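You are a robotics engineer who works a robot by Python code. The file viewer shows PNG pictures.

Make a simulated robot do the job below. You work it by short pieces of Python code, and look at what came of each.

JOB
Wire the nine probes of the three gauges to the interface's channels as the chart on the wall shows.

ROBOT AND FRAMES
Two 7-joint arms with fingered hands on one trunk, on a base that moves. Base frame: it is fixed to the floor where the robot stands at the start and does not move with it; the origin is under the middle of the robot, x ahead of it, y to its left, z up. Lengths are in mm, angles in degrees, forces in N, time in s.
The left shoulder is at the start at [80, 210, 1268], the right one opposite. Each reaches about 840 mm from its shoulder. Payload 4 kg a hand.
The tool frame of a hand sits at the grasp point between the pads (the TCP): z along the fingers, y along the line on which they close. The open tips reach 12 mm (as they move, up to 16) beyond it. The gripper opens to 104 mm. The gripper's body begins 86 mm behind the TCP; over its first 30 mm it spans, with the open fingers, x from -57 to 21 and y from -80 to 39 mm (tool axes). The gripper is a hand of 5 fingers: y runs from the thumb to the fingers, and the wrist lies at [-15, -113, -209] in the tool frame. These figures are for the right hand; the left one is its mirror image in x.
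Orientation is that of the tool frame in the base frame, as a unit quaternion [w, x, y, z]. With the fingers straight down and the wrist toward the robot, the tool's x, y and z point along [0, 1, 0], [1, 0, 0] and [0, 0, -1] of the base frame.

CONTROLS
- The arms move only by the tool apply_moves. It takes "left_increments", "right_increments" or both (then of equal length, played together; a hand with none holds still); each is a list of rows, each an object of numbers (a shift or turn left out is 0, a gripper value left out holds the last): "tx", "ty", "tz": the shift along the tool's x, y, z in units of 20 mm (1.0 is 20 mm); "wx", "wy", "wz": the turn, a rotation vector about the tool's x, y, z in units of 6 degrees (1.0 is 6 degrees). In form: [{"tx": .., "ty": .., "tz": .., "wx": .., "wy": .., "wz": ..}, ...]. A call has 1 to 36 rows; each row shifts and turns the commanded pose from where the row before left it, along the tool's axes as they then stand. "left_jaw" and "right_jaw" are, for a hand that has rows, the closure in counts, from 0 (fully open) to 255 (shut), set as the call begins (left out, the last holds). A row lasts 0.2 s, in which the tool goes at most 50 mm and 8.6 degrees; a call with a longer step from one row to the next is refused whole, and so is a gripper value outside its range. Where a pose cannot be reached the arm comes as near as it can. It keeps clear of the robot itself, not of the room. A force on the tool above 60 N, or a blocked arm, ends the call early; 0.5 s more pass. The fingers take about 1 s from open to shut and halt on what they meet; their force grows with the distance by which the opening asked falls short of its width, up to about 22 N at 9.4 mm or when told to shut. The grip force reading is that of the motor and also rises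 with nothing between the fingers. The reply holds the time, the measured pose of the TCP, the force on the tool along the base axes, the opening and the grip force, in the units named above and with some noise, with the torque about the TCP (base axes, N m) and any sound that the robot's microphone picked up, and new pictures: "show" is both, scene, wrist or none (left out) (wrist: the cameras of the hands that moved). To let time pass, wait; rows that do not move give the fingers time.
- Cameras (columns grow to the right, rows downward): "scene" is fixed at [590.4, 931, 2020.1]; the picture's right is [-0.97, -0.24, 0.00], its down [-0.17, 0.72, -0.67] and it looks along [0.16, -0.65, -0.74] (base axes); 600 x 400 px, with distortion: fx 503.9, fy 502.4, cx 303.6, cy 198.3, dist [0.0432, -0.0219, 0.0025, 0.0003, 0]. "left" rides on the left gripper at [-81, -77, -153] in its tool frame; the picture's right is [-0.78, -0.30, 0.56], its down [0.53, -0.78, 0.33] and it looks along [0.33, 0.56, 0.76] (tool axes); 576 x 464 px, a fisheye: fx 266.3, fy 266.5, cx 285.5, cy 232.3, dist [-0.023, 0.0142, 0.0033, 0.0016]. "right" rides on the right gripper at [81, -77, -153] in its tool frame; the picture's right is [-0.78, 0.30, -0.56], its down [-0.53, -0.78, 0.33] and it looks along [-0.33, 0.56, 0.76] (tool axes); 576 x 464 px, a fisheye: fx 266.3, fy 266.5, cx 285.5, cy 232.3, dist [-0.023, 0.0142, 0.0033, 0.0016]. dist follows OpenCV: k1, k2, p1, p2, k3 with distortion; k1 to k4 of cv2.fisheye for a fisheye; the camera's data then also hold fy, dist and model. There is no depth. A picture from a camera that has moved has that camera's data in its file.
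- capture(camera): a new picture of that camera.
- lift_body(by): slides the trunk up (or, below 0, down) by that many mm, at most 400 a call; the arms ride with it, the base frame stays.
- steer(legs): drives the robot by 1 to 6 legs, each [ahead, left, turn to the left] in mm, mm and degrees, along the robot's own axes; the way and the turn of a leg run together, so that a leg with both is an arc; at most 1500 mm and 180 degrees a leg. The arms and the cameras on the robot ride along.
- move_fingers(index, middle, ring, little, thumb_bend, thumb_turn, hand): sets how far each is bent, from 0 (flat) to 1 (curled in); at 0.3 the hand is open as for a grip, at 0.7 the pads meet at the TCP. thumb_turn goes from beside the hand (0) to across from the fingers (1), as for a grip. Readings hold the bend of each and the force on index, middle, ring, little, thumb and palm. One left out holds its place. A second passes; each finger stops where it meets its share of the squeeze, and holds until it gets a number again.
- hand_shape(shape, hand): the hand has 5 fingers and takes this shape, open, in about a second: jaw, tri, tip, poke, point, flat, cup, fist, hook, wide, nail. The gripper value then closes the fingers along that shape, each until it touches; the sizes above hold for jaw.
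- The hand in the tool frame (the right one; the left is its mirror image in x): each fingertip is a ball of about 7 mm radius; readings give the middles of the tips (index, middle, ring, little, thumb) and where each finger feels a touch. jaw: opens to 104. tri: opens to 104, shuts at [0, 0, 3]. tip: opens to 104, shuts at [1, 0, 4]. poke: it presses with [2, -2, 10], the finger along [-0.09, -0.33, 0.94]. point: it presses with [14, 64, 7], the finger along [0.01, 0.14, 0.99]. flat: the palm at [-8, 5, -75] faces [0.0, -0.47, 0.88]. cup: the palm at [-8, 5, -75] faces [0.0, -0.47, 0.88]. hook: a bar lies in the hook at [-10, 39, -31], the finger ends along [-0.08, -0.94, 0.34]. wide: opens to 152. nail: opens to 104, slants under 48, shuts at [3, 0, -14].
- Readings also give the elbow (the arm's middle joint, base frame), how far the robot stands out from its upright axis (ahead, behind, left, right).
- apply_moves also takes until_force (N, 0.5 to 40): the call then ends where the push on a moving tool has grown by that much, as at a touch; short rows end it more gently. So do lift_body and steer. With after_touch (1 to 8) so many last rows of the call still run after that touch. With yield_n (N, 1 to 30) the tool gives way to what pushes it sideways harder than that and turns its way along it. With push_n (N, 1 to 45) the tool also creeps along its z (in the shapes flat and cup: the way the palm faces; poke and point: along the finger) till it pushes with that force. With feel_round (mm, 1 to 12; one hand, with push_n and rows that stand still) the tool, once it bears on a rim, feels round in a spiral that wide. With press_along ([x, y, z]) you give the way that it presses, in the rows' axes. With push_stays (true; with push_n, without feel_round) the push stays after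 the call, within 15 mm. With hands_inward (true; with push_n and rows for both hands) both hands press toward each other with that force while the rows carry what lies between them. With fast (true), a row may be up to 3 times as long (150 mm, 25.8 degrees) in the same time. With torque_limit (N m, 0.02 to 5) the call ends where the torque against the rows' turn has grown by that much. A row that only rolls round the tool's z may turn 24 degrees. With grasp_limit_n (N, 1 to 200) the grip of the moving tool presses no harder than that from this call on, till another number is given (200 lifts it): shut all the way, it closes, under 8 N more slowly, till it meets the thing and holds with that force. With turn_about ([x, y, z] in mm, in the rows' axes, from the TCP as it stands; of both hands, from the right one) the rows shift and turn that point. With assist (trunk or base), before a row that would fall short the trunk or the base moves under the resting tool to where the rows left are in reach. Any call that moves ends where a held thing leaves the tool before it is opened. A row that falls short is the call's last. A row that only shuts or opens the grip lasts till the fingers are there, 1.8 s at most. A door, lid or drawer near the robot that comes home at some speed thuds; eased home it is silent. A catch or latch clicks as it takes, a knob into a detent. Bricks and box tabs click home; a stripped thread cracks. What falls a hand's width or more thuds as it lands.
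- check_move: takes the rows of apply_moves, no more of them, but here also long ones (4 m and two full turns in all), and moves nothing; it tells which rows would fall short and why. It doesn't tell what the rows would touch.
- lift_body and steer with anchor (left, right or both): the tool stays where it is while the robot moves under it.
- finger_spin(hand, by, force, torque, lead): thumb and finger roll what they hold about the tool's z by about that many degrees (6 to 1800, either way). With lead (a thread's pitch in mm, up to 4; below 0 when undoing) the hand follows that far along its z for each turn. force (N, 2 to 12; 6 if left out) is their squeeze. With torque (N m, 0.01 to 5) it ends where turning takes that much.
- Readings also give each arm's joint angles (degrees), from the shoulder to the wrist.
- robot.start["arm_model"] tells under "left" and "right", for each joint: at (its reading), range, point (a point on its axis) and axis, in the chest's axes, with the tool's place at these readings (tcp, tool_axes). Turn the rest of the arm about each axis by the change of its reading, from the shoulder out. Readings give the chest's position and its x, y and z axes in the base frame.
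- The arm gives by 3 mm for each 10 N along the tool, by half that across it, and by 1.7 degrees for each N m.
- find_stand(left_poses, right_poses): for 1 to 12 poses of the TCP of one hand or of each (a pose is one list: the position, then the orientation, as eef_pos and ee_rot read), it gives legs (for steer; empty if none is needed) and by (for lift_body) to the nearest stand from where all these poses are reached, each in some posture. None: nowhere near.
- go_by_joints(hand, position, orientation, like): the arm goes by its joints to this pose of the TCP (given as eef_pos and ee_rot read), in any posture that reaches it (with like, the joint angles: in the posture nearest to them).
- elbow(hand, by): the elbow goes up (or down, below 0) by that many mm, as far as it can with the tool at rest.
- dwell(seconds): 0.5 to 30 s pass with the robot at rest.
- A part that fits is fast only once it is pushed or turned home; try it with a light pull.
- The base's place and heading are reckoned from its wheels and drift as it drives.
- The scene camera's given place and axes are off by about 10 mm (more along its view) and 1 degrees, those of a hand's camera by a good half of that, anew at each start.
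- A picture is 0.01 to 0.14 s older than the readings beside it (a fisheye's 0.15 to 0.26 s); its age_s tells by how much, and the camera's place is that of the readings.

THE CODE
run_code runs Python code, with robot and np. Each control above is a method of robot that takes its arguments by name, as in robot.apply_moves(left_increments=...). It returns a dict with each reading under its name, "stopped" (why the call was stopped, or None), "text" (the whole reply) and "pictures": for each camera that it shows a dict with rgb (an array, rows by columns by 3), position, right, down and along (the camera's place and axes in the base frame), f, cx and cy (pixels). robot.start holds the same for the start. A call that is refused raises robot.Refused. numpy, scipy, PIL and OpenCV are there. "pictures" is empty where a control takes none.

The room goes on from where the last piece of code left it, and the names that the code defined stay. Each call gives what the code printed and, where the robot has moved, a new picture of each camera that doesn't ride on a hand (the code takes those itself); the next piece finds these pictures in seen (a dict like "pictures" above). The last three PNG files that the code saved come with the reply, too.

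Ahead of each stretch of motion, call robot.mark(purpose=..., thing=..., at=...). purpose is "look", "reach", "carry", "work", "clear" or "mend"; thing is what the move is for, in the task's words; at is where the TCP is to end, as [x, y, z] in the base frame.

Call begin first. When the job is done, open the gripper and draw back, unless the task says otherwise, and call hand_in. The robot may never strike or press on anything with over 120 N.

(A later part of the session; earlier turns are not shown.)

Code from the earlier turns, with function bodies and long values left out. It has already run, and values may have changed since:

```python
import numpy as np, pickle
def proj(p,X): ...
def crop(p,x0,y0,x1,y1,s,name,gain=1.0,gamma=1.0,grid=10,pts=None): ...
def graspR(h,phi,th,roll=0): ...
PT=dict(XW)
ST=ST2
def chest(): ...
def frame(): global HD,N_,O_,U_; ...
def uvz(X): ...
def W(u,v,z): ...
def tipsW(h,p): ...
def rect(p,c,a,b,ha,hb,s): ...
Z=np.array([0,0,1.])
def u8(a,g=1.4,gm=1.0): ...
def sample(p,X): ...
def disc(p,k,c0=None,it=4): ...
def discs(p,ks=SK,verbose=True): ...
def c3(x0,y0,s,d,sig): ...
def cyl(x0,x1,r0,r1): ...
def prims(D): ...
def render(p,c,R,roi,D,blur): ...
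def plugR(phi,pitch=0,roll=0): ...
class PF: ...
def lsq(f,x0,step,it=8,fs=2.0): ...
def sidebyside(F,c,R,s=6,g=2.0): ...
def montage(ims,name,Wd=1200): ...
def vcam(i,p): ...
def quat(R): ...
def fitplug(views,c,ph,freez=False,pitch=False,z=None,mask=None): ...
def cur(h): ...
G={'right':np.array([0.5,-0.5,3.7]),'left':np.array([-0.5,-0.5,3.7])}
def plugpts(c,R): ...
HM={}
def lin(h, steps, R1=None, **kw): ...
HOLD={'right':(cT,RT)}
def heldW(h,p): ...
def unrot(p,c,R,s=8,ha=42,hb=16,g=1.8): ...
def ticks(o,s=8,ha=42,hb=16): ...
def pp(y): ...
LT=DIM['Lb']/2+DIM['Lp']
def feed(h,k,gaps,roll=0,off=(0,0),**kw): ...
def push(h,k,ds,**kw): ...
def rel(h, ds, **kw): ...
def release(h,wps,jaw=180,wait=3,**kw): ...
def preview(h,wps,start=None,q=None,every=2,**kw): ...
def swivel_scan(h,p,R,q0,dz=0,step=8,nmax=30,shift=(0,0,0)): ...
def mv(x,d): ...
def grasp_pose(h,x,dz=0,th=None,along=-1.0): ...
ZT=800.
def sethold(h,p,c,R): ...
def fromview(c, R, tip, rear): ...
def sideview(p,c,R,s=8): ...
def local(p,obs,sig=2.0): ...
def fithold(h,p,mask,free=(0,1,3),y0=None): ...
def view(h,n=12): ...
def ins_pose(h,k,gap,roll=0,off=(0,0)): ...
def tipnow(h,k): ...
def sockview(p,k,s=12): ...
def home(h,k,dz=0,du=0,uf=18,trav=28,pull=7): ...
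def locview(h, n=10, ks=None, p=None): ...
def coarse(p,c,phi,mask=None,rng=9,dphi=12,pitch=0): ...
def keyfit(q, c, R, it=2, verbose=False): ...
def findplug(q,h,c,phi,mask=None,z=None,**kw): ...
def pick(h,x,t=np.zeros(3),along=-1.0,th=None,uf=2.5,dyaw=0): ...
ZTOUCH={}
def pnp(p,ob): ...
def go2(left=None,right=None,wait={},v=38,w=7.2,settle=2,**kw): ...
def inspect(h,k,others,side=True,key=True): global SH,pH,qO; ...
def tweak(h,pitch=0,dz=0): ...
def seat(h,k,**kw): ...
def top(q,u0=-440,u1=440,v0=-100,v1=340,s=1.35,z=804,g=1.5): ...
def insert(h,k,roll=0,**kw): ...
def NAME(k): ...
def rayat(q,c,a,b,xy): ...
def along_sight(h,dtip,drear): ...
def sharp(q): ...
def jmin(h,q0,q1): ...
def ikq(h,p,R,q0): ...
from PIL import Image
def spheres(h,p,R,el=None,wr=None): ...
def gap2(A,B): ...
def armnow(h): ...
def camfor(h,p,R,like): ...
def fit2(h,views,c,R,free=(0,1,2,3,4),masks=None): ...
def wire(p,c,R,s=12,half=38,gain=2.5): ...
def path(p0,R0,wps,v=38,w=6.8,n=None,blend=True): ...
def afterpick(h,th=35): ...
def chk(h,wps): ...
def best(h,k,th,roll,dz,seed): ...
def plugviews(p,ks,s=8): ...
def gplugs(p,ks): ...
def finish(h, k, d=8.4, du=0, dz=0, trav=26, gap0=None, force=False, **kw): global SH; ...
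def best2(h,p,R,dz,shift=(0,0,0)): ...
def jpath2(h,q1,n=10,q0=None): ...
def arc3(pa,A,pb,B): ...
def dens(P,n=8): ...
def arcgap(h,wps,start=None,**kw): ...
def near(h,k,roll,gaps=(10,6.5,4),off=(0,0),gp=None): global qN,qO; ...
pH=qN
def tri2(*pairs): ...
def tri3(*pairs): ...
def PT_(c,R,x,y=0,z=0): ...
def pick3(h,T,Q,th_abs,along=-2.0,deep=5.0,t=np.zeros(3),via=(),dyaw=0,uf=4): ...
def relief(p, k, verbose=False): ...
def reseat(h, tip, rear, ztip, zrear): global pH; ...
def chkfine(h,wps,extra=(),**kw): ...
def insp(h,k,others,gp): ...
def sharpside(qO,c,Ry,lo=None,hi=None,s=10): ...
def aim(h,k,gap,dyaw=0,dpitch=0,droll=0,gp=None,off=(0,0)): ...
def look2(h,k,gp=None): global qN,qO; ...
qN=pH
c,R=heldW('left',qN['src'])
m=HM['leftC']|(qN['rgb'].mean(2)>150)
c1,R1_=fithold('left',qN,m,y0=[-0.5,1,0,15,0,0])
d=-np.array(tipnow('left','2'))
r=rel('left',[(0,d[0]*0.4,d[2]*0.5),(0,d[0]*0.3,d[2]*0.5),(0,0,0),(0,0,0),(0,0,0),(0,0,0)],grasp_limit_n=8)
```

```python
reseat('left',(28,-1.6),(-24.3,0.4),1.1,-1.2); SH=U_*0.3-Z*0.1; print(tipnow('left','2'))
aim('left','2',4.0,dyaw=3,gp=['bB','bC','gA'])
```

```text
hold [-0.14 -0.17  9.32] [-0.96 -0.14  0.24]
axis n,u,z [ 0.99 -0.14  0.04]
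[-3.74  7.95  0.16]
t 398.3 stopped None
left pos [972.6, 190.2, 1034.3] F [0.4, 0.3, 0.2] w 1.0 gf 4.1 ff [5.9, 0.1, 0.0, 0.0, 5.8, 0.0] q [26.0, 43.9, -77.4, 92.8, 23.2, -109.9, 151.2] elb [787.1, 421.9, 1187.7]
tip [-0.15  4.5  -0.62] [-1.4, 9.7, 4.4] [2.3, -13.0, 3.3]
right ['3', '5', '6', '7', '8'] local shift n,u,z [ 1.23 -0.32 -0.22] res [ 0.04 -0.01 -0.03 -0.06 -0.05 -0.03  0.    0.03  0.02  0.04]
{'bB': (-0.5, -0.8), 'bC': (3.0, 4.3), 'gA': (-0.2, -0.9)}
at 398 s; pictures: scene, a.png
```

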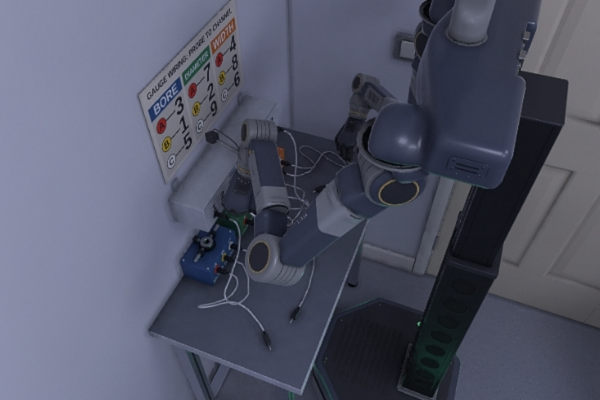

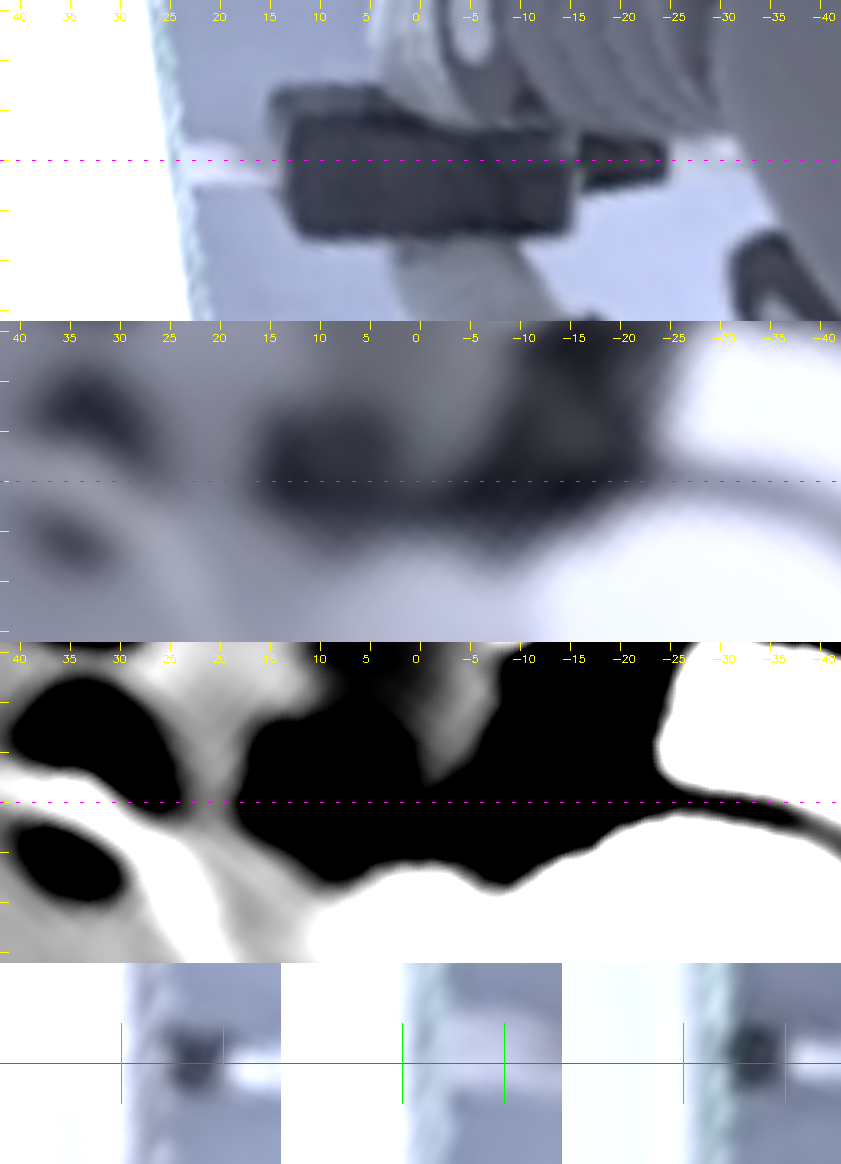

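```python
def home(h,k,dz=0,du=0,uf=18,trav=28,pull=7):
    n=int(trav/2); B=np.array([N_,U_,Z]); side=-B@cur(h)[1][:,1]; side[0]=0
    ds=[(0.3,0,0),(0.7,0,0)]+[np.array([2,(du/2 if i<2 else 0),(dz/2 if i<2 else 0)+0.04])+0.1*side for i in range(n)]+[np.array([-pull/2,0,0])-0.4*side]*2+[(0,0,0),(0,0,0)]
    r=rel(h,ds,until_force=uf,after_touch=4,grasp_limit_n=200); print('   tip',tipnow(h,k),r.get(h+'_mean force')); return r
ok=finish('left','2',10.0,du=0.1,dz=-0.8,gap0=4.6,trav=25)
```

```text
t 400.4 stopped stopped in row 7 (left hand): the force on the tool changed by as much as was asked; the commanded pose now lies on the row's line, as far along as the tool got
left pos [979.2, 188.8, 1033.0] F [-0.3, -1.1, -0.5] w 1.7 gf 6.3 ff [7.3, 0.0, 0.0, 0.0, 8.3, 0.1] q [25.7, 44.9, -77.4, 91.2, 24.1, -108.7, 150.9] elb [790.3, 421.6, 1196.7]
   F n,u,z [-0.16 -1.13 -0.5 ] tcp [ 138.73   27.29 1034.09] ["stopped in row 7 (left hand): the force on the tool changed by as much as was asked; the commanded pose now lies on the row's line, as far along as the tool got"]
gap -1.9180321460752654
t 404.5 stopped None
left pos [983.0, 189.5, 1033.9] F [0.8, -0.8, -1.0] w 1.0 gf 9.4 ff [19.1, 0.0, 0.1, 0.1, 19.1, 0.0] q [25.0, 44.7, -76.2, 90.4, 23.6, -108.9, 150.4] elb [791.8, 420.2, 1196.4]
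   F n,u,z [ 0.89 -0.7  -1.  ] tcp [ 138.62   24.28 1033.58] []
   tip [ 0.94 -4.95 -2.9 ] [0.72, 0.2, -0.32]
NO SNAP
right ['3', '5', '6', '7', '8'] local shift n,u,z [ 1.59 -0.85 -0.7 ] res [-0.01  0.06 -0.04 -0.03 -0.03 -0.08  0.    0.02  0.06  0.  ]
at 405 s; pictures: scene, a.png
```

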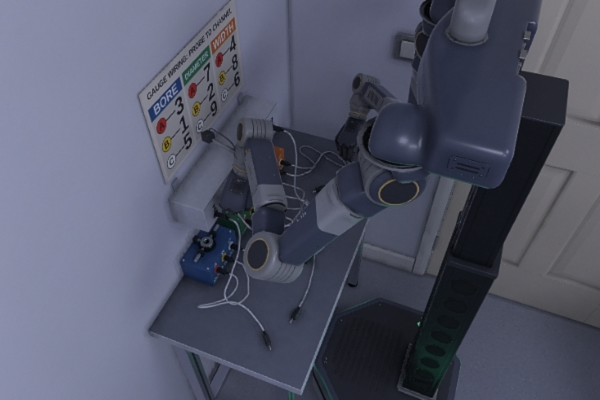

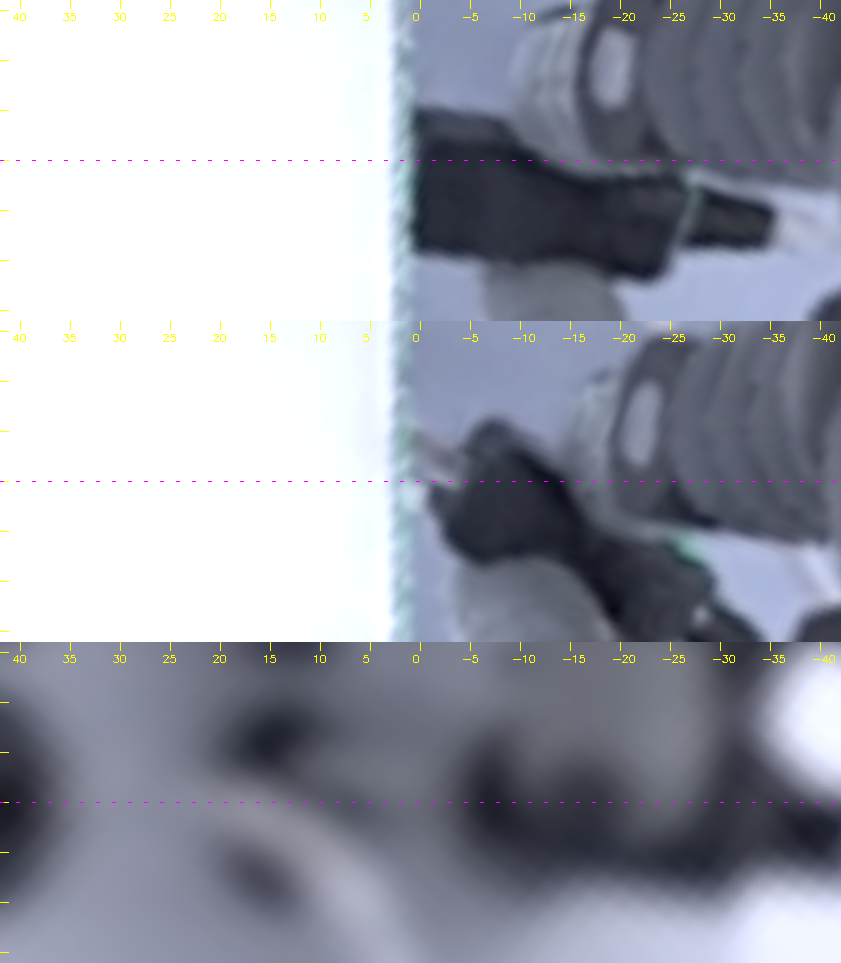

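```python
for k in ('left_bend','left_finger forces','left_fingertips','left_touch','left_force'): print(k,ST[k])
q=view('left',12); qO=locview('right',16,ks=['3','5','6','7','8']); sc=view('scene',12)
Image.fromarray(u8(q['rgb'],1.3,0.9)).resize((1152,928),Image.LANCZOS).save('a.png')
Image.fromarray(crop(qO,235,0,475,200,4.6,None,gain=1.7,gamma=0.9,grid=20)).save('b.png')
Image.fromarray(top(sc,-100,440,0,340,2.0,g=2.2)).save('c.png')
```

```text
left_bend [0.69, 1.0, 1.0, 1.0, 0.69, 1.0]
left_finger forces [19.1, 0.0, 0.1, 0.1, 19.1, 0.0]
left_fingertips [[-0.8, 6.6, 4.1], [9.0, -2.3, -59.6], [25.6, -4.1, -66.1], [36.8, -5.7, -71.0], [10.1, -6.2, 0.9]]
left_touch [[1.0, 7.4, 5.3], None, None, None, [8.1, -3.5, 2.4]]
left_force [0.8, -0.8, -1.0]
right ['3', '5', '6', '7', '8'] local shift n,u,z [ 1.58 -0.86 -0.7 ] res [-0.01  0.05 -0.04 -0.02 -0.03 -0.07  0.    0.02  0.06 -0.  ]
at 405 s; pictures: a.png, b.png, c.png
```

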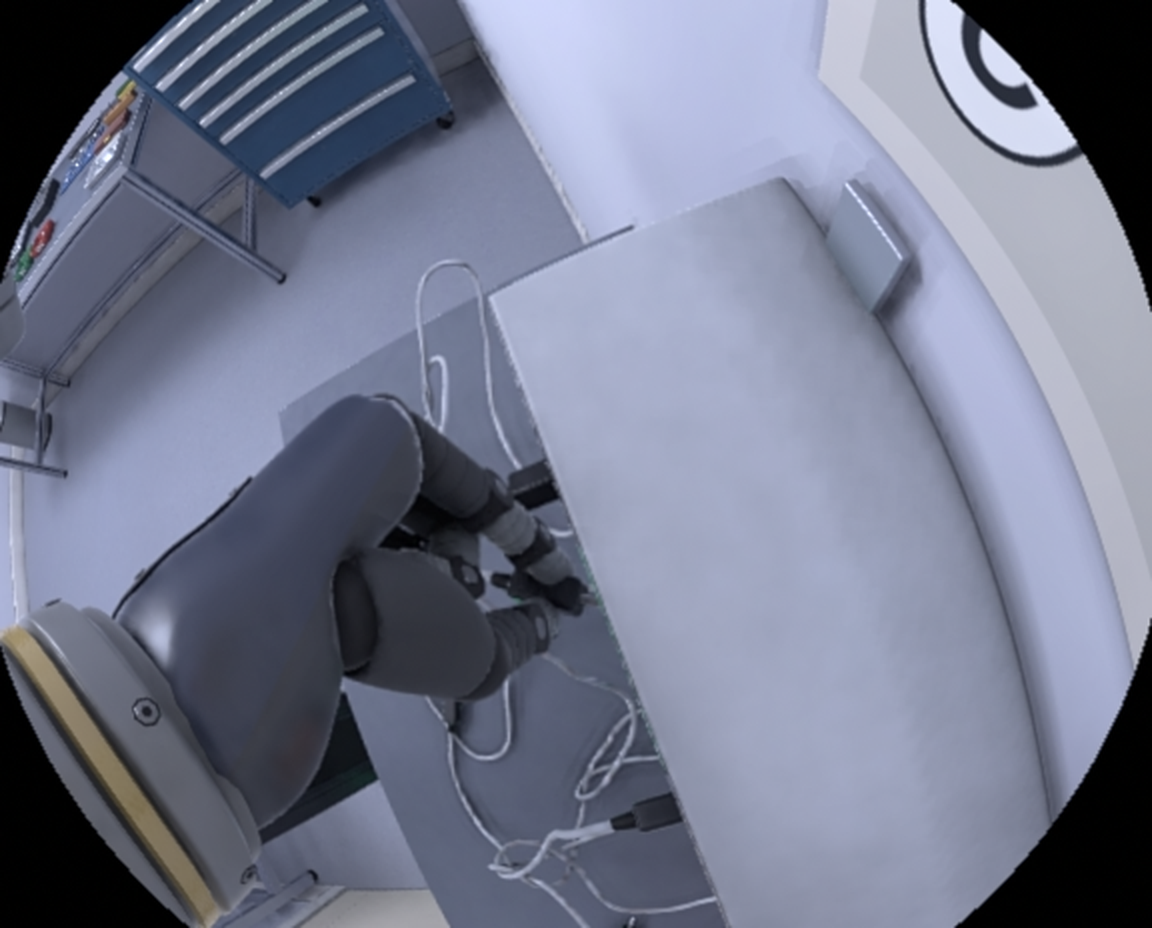

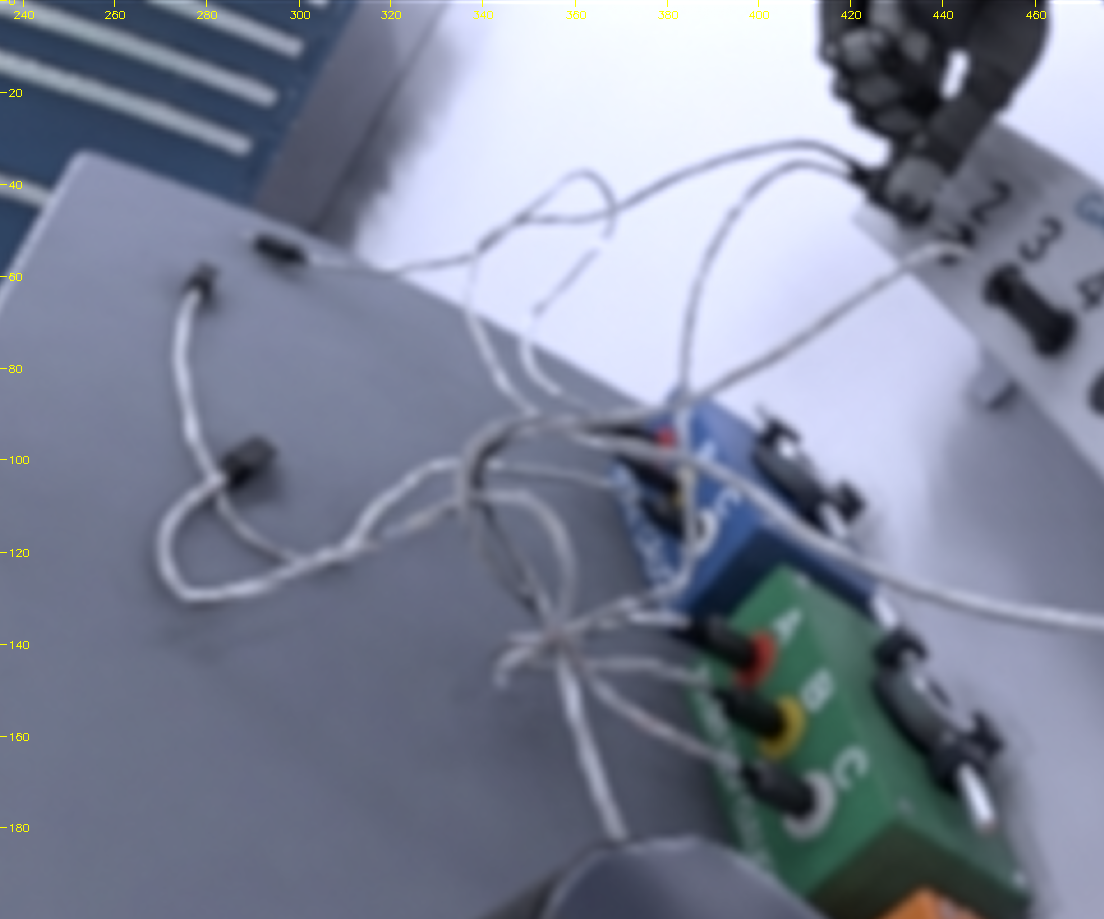

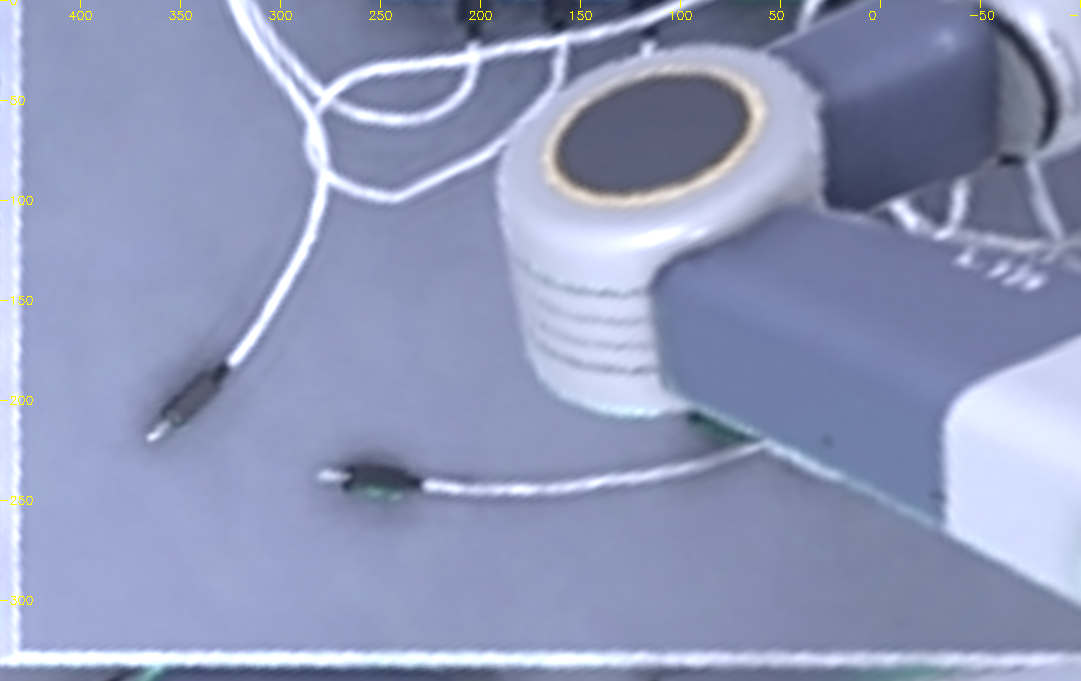

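```python
c,R=heldW('left',q['src']); m=HM['leftC']|(q['rgb'].mean(2)>150)
c1,R1_=fithold('left',q,m,y0=[-3,1,0,-25,0,0]); montage([ticks(unrot(q,c1,R1_,s=10,g=2.0),10)],'a.png')
tp,tR=cur('left')
def rows_ok(h,wps): return chk(h,wps)[:130]
for (u,v,ph) in ((120,280,-140),(150,275,-110),(175,185,10),(180,190,-20),(190,285,-90)):
    R_l=graspR('left',ph,16); R_g=graspR('left',ph-33,18,-3)
    w=[(tp-N_*35+Z*5,tR),(W((135+u)/2-15,v-30,950),graspR('left',ph/2-5,16,8)),(W(u,v,835),R_l),(W(u,v,810),R_l),(W(u,v,825),R_g),(W(u,v,810),R_g),(W(u-20,v,900),R_g),(W(110,160,1018),graspR('left',(ph-33)/3-5,18,14)),(PT['2']-N_*41+Z*6,graspR('left',HD,18,18)),(PT['2']-N_*5+Z*6,graspR('left',HD,18,18))]
    print(u,v,ph,rows_ok('left',w),arcgap('left',w[1:-2],start=w[0]))
```

```text
hold change [ -6.31   3.96   0.   -21.24   0.     0.  ]
120 280 -140 every row is in reach {'L1': 30, 'L2': 104, 'M3': 123, 'M5': 81}
150 275 -110 every row is in reach {'L1': 31, 'L2': 109, 'M3': 150, 'M5': 82}
175 185 10 every row is in reach {'L1': 31, 'L2': 79, 'M3': 84, 'M5': 63}
180 190 -20 every row is in reach {'L1': 30, 'L2': 72, 'M3': 114, 'M5': 79}
190 285 -90 every row is in reach {'L1': 33, 'L2': 115, 'M3': 165, 'M5': 84}
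at 405 s; pictures: scene, a.png
```

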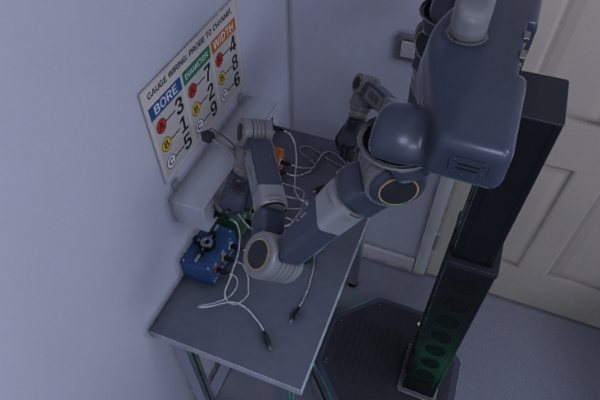

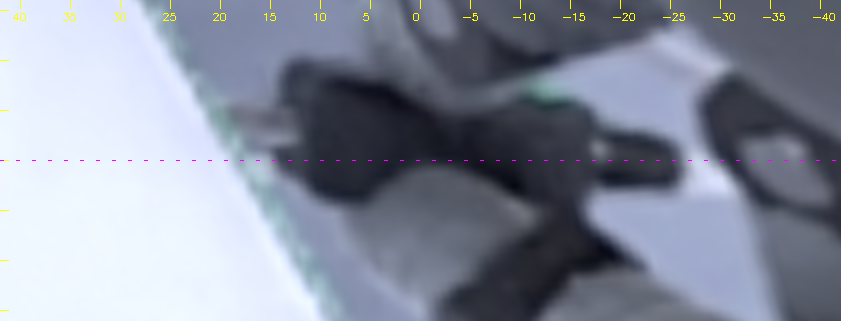

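```python
R_l=graspR('left',5,16)
w=[(tp-N_*30,tR),(W(150,150,975),graspR('left',0,16,10)),(W(172,188,870),R_l),(W(175,188,830),R_l)]
robot.mark(purpose='mend',thing='lay the DIAMETER probe B plug down to grip it anew',at=W(175,188,815).tolist())
r=go2(left=w,v=30,w=6,settle=0)
if not r['stopped']:
    p,R=cur('left'); r=lin('left',[np.r_[p[:2],z] for z in (825,821,818,816,814,812,810,808)],until_force=2.5)
    print(r['left_fingertips'])
q=view('left',12); Image.fromarray(u8(q['rgb'],1.3,0.9)).resize((1152,928),Image.LANCZOS).save('a.png')
```

```text
t 407.4 stopped None
left pos [824.3, 247.2, 828.9] F [0.6, 0.4, -0.2] w 0.2 gf 9.5 ff [18.7, 0.0, 0.0, 0.0, 18.6, 0.0] q [41.0, 9.9, -100.6, 70.3, -15.3, -99.5, 166.5] elb [632.9, 385.3, 1114.5]
    [] rows 12
   err left [ 0.45  1.07 -0.47] [-0.14 -0.24  0.  ]
t 410.1 stopped stopped in row 8 (left hand): the force on the tool changed by as much as was asked; the commanded pose now lies on the row's line, as far along as the tool got
left pos [825.3, 245.2, 813.4] F [0.9, -0.1, 0.6] w 0.3 gf 13.3 ff [12.0, 0.0, 0.1, 0.1, 12.3, 0.0] q [33.5, 7.5, -90.2, 65.8, -18.7, -95.9, 165.7] elb [626.5, 375.0, 1112.9]
   tcp [825.4  245.8  812.21] last aim [824.94 246.69 808.  ]
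[[-10.6, 6.7, 5.8], [9.0, -2.3, -59.6], [24.8, -3.4, -65.4], [36.8, -5.7, -71.0], [4.4, -4.4, 1.6]]
at 413 s; pictures: scene, a.png
```

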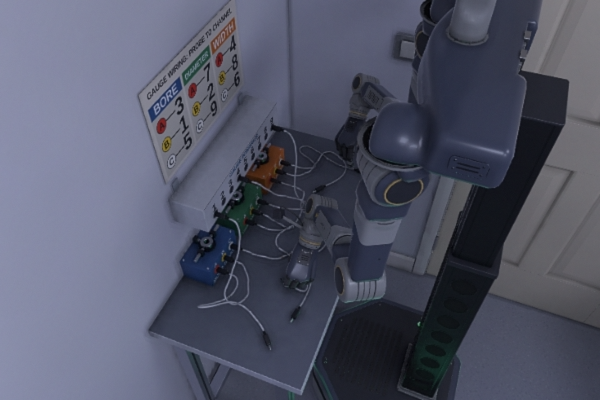

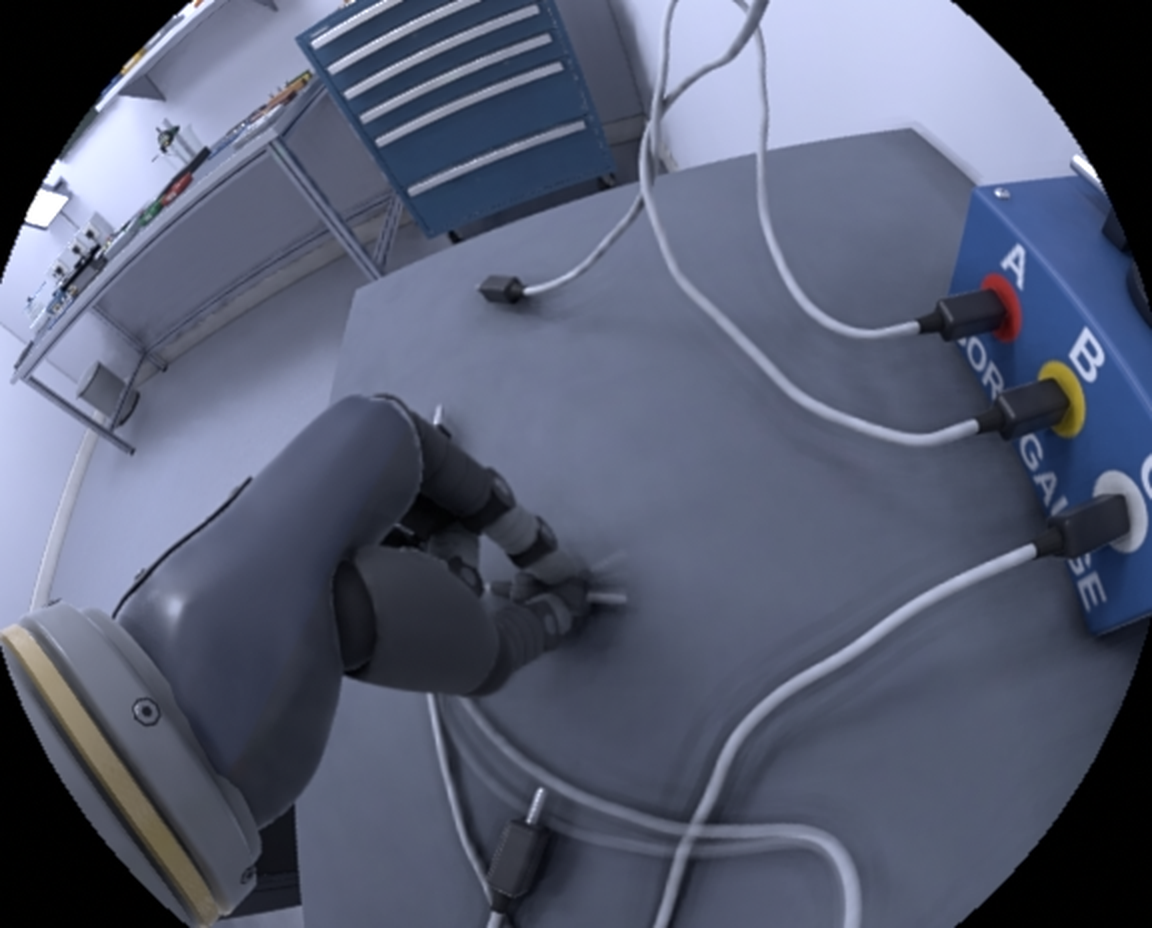

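```python
tp,tR=cur('left')
r=go2(left=[(tp+Z*22-U_*5,graspR('left',-10,18,-3))],wait={'left':3},w=5,settle=3,left_jaw=185)
print(r['left_fingertips'])
q=view('left',12); qO=locview('right',16,ks=['2','3','5','6','7','8'])
Image.fromarray(u8(q['rgb'],1.3,0.9)).resize((1152,928),Image.LANCZOS).save('b.png')
x,im=findplug(q,'left',W(176,188,806),-10,HM['left'],dphi=30); montage([im,sideview(qO,x[:3],plugR(x[3]),10)],'a.png')
```

```text
t 415.9 stopped None
left pos [824.7, 241.9, 836.2] F [0.2, 0.1, 0.6] w 30.4 gf 0.0 ff [0.1, 0.0, 0.1, 0.0, 0.1, 0.0] q [50.0, 14.5, -121.5, 74.0, -17.3, -98.2, 164.1] elb [650.6, 410.5, 1121.7]
    [] rows 11
   err left [-0.41  2.22 -0.15] [-0.11 -0.1  -0.32]
[[0.3, 21.2, 4.2], [9.3, -3.8, -47.3], [25.0, -7.6, -55.0], [35.9, -8.5, -61.7], [-0.6, -21.7, 2.7]]
right ['2', '3', '5', '6', '7', '8'] local shift n,u,z [ 1.78 -0.1  -0.5 ] res [ 0.02 -0.05 -0.05 -0.05  0.02 -0.03  0.   -0.02  0.01  0.06 -0.03  0.03]
  span front-rear 38.0
plug [820.45 249.8  806.   -10.23] [178.65 192.58 806.  ]
at 416 s; pictures: scene, b.png, a.png
```

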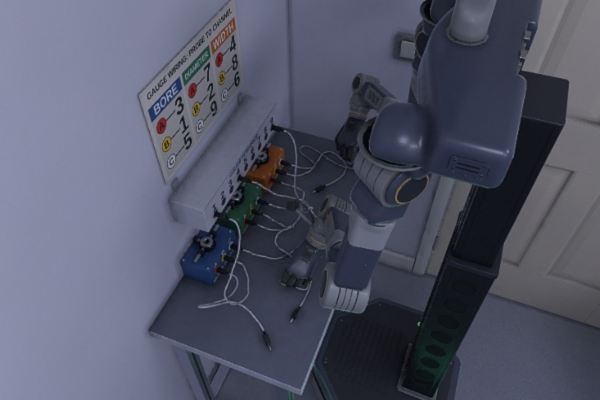

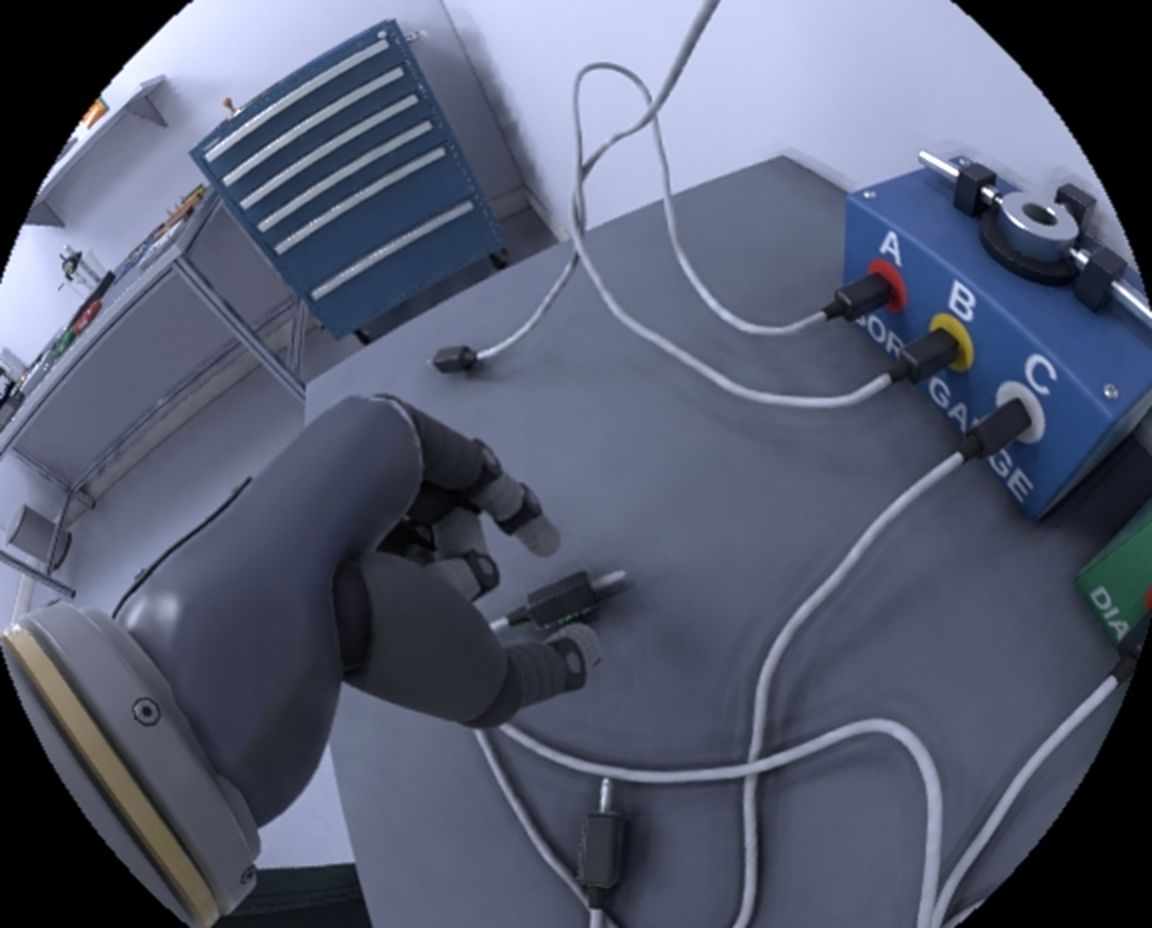

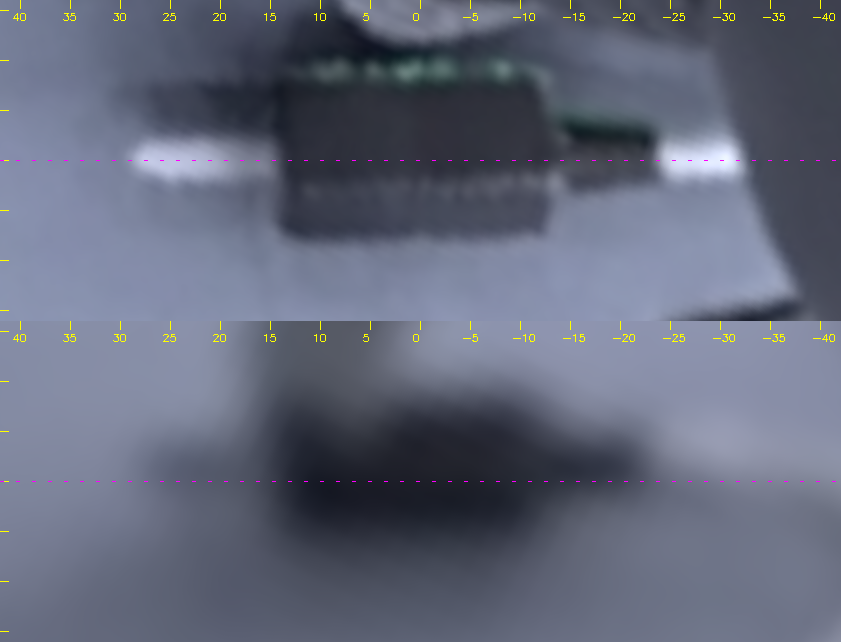

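```python
def pick2(h,x,t=np.zeros(3),along=-1.5,th=18,roll=-2.5,dyaw=0,limit=13,pre=1.6):
    R=graspR(h,x[3]+dyaw,th,roll); gp=np.array([x[0],x[1],ZT+8.7])+along*plugR(x[3])[:,0]-R@G[h]+t; p,_=cur(h); d0=p[2]-gp[2]
    ds=[d for d in (29,24,19,14,9,5,2.5,1.2,0,-1,-2,-3,-4,-5,-6) if d<d0-2.5]
    r=lin(h,[gp+Z*d for d in ds],R,until_force=2.5)
    z=cur(h)[0][2]; print('   touch height over aim',z-gp[2])
    if z-gp[2]>3.8 or not r['stopped']: print('stopped high / no touch'); return None
    r=rel(h,[(0,0,-pre*0.75),(0,0,-pre*0.25)]+[(0,0,0)]*5,**{h+'_jaw':255,'grasp_limit_n':limit}); print('   touch',r.get(h+'_touch'),'tips',r[h+'_fingertips'][0],r[h+'_fingertips'][4]); ZTOUCH[h]=cur(h)[0][2]
    im=afterpick(h,th); p=view(h); c,R=fithold(h,p,HM[h+'C']); sethold(h,p['src'],c,R); return ticks(unrot(p,c,R,s=10),10)
print(G)
x[:3]+=plugR(x[3])[:,1]*-0.7
im=pick2('left',x)
if im is not None: montage([im],'a.png')
```

```text
{'right': array([ 0.5, -0.5,  3.7]), 'left': array([-0.5, -0.5,  3.7])}
t 418.5 stopped stopped in row 9 (left hand): the force on the tool changed by as much as was asked; the commanded pose now lies on the row's line, as far along as the tool got
left pos [818.0, 249.9, 815.1] F [0.4, 0.4, 1.9] w 29.6 gf 0.1 ff [0.0, 0.0, 0.0, 0.0, 0.6, 0.0] q [50.7, 14.6, -123.7, 70.1, -16.0, -94.6, 166.5] elb [651.5, 412.0, 1126.2]
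   tcp [819.26 249.33 813.45] last aim [817.32 250.01 806.08]
   touch height over aim 1.3707483888334764
t 420.4 stopped None
left pos [817.0, 249.4, 813.2] F [0.6, -1.4, 2.5] w 8.8 gf 12.8 ff [12.1, 0.0, 0.0, 0.0, 15.0, 0.1] q [50.8, 14.6, -123.9, 70.1, -15.9, -94.4, 166.7] elb [651.5, 412.0, 1126.2]
   F n,u,z [ 0.77 -1.32  2.5 ] tcp [177.24 195.2  812.21] []
   touch [[-1.1, 3.9, 2.5], None, None, None, [0.4, -10.6, 4.9]] tips [-0.7, 8.8, 3.8] [-1.1, -12.8, 2.3]
hold [-1.66 -0.02  6.84] [-0.95 -0.03  0.3 ]
hold change [ 1.38 -0.32  0.   -0.16  0.    0.  ]
hold [-2.97 -0.39  7.24] [-0.95 -0.04  0.3 ]
at 420 s; pictures: scene, a.png
```

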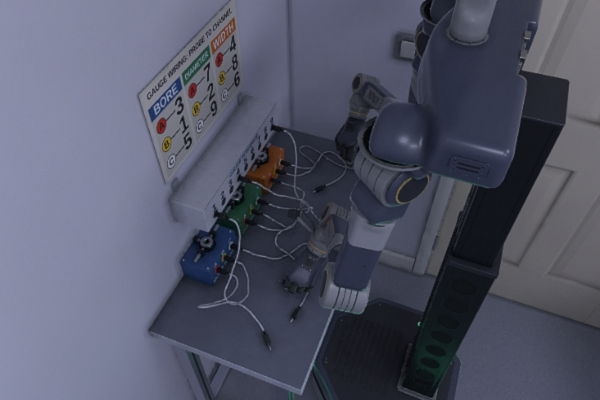

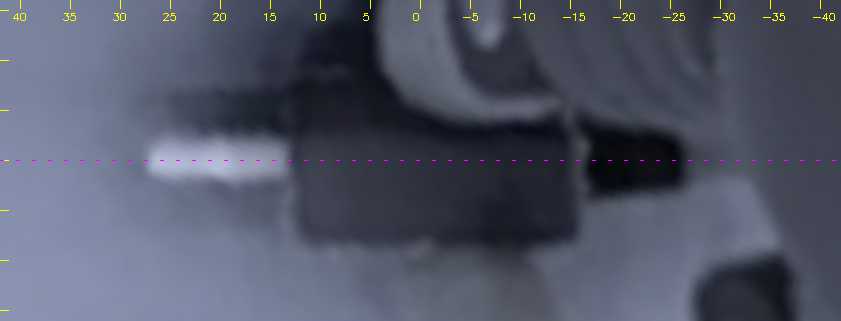

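```python
HOLD['left']=(HOLD['left'][0]-HOLD['left'][1][:,0]*1.4,HOLD['left'][1])
SH=np.zeros(3); tp,tR=cur('left'); roll=17; pe,Re=ins_pose('left','2',14,roll)
w=[(tp+Z*25,graspR('left',-12,18,2)),(W(150,165,960),graspR('left',-14,18,14)),(W(134,90,1030),Re),(pe,Re)]
print(chkfine('left',w,[ins_pose('left','2',-24,roll)],v=34),arcgap('left',w))
robot.mark(purpose='carry',thing='DIAMETER probe B lead to '+NAME('2'),at=pe.tolist())
r=go2(left=w,v=32,settle=3)
def insp(h,k,gp):
    global pH,qN,qO
    pH=qN=view(h,16); m=HM[h+'C']; c,R=fithold(h,pH,m); sethold(h,pH['src'],c,R); print('tip',tipnow(h,k),ST[h+'_fingertips'][0],ST[h+'_fingertips'][4]); look2(h,k,gp)
insp('left','2',['bB','bC','gA'])
```

```text
(12, 'every row is in reach') {'L1': 17, 'L2': 85, 'M3': 126, 'M5': 67}
t 423.8 stopped None
left pos [960.2, 189.2, 1033.2] F [0.2, 1.0, -0.1] w 7.1 gf 5.6 ff [5.0, 0.0, 0.0, 0.0, 5.0, 0.1] q [-2.1, 21.1, -34.3, 93.9, -16.9, -113.4, 128.1] elb [692.8, 337.1, 1125.1]
    [] rows 14
   err left [-0.82  0.89 -1.  ] [ 0.11 -0.1   0.14]
hold change [ 0.94 -0.38  0.    0.17  0.    0.  ]
hold [-2.52 -0.75  7.08] [-0.95 -0.03  0.3 ]
tip [ 0.58 13.96 -0.87] [-1.4, 9.8, 3.3] [-1.1, -12.8, 2.3]
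right ['3', '5', '6', '7', '8'] local shift n,u,z [ 1.62 -0.1  -0.52] res [-0.   -0.03 -0.02 -0.05 -0.03 -0.05 -0.01  0.07  0.04  0.02]
{'bB': (1.0, -0.5), 'bC': (1.0, -0.6), 'gA': (1.2, -0.7)}
at 424 s; pictures: scene, a.png
```

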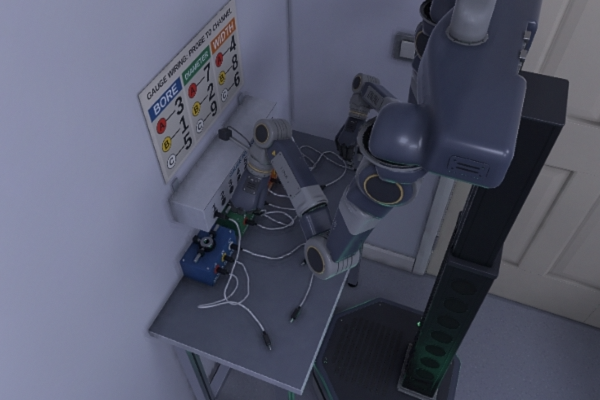

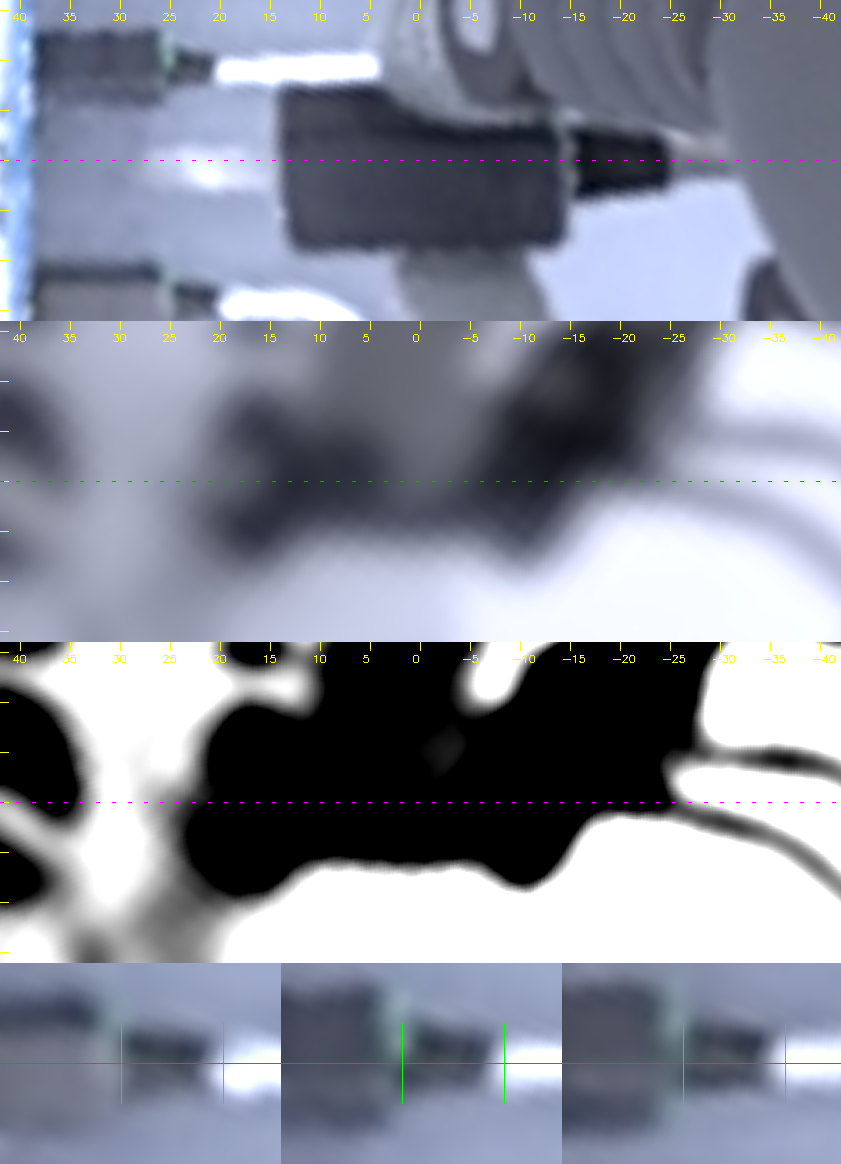

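```python
pw,Rw=W(-130,175,1015),graspR('right',150,12,-8)
cam=camfor('right',pw,Rw,qO['src']); print(uvz(cam['position']),proj(cam,np.array([PT['2']-N_*30,PT['3']-N_*30,PT['8']])))
w=[(W(-225,215,965),graspR('right',154,12,-5)),(pw,Rw)]
print(arcgap('right',w),gap2(armnow('left'),spheres('right',pw,Rw))); qq=preview('right',w,every=2)
```

```text
[[-201.97  257.19 1168.82]] [[353.55 122.85]
 [362.68 139.56]
 [439.38 283.06]]
{'L1': 300, 'L2': 387, 'M3': 60, 'M5': 126} 180.45162167989452
[-279.  233.  887.] [  37.    8.   11.   73.   27. -111. -116.] 0.0 [ 561.  -91. 1112.] (71, 'switch', 14)
[-246.  222.  943.] [  98.    8.  -62.   87.   45. -112.  -97.] 0.0 [ 519. -105. 1113.] (98, 'switch', 14)
[-200.  205.  984.] [ 102.    4.  -71.   96.   47. -113.  -86.] 0.1 [ 521.  -88. 1112.] (133, 'iface', 7)
[-145.  182. 1011.] [  82.    1.  -58.  102.   48. -109.  -75.] 0.0 [ 527.  -73. 1112.] (111, 'iface', 7)
[-130.  175. 1015.] [  75.    1.  -54.  103.   48. -107.  -72.] 0.0 [ 527.  -74. 1112.] (105, 'iface', 7)
every row is in reach
at 424 s; pictures: scene
```

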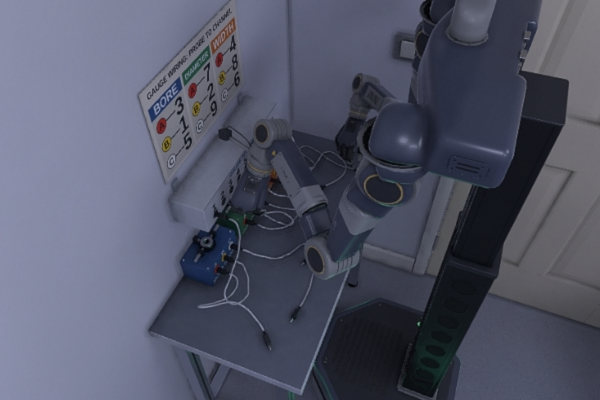

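```python
pw,Rw=W(-75,145,1015),graspR('right',148,12,-8)
w=[(W(-215,215,965),graspR('right',154,12,-5)),(pw,Rw)]
print(arcgap('right',w),gap2(armnow('left'),spheres('right',pw,Rw)))
robot.mark(purpose='look',thing='height of the held pin before channel 2',at=pw.tolist())
r=go2(right=w,settle=3)
print(r['left_finger forces'],r['left_fingertips'][0],r['left_fingertips'][4])
insp('left','2',['bB','bC','gA'])
Image.fromarray(u8(qO['rgb'],1.3,0.85)).resize((1152,928),Image.LANCZOS).save('c.png')
```

```text
{'L1': 237, 'L2': 332, 'M3': 56, 'M5': 77} 132.42132936228097
t 427.5 stopped None
right pos [837.5, -8.5, 1014.2] F [-0.3, -0.1, 0.0] w 31.3 gf 0.1 ff [0.0, 0.0, 0.1, 0.1, 0.0, 0.0] q [61.7, 3.4, -54.3, 101.3, 49.2, -96.1, -60.8] elb [531.8, -86.3, 1107.2]
    [] rows 12
   err right [-0.39 -2.06  0.1 ] [-0.21  0.36  0.06]
[5.0, 0.0, 0.0, 0.0, 4.9, 0.0] [-1.4, 9.8, 3.3] [-1.1, -12.8, 2.3]
hold change [0.09 0.31 0.   0.84 0.   0.  ]
hold [-2.62 -0.44  7.13] [-0.95 -0.02  0.3 ]
tip [ 1.51 13.79 -0.69] [-1.4, 9.8, 3.3] [-1.1, -12.8, 2.3]
right ['3', '7'] local shift n,u,z [18.75  1.89  3.8 ] res [10.57 -0.26 -4.49  0.13]
{'bB': (0.8, -0.5), 'bC': (1.0, -0.7), 'gA': (0.8, -0.7)}
at 427 s; pictures: scene, a.png, c.png
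```

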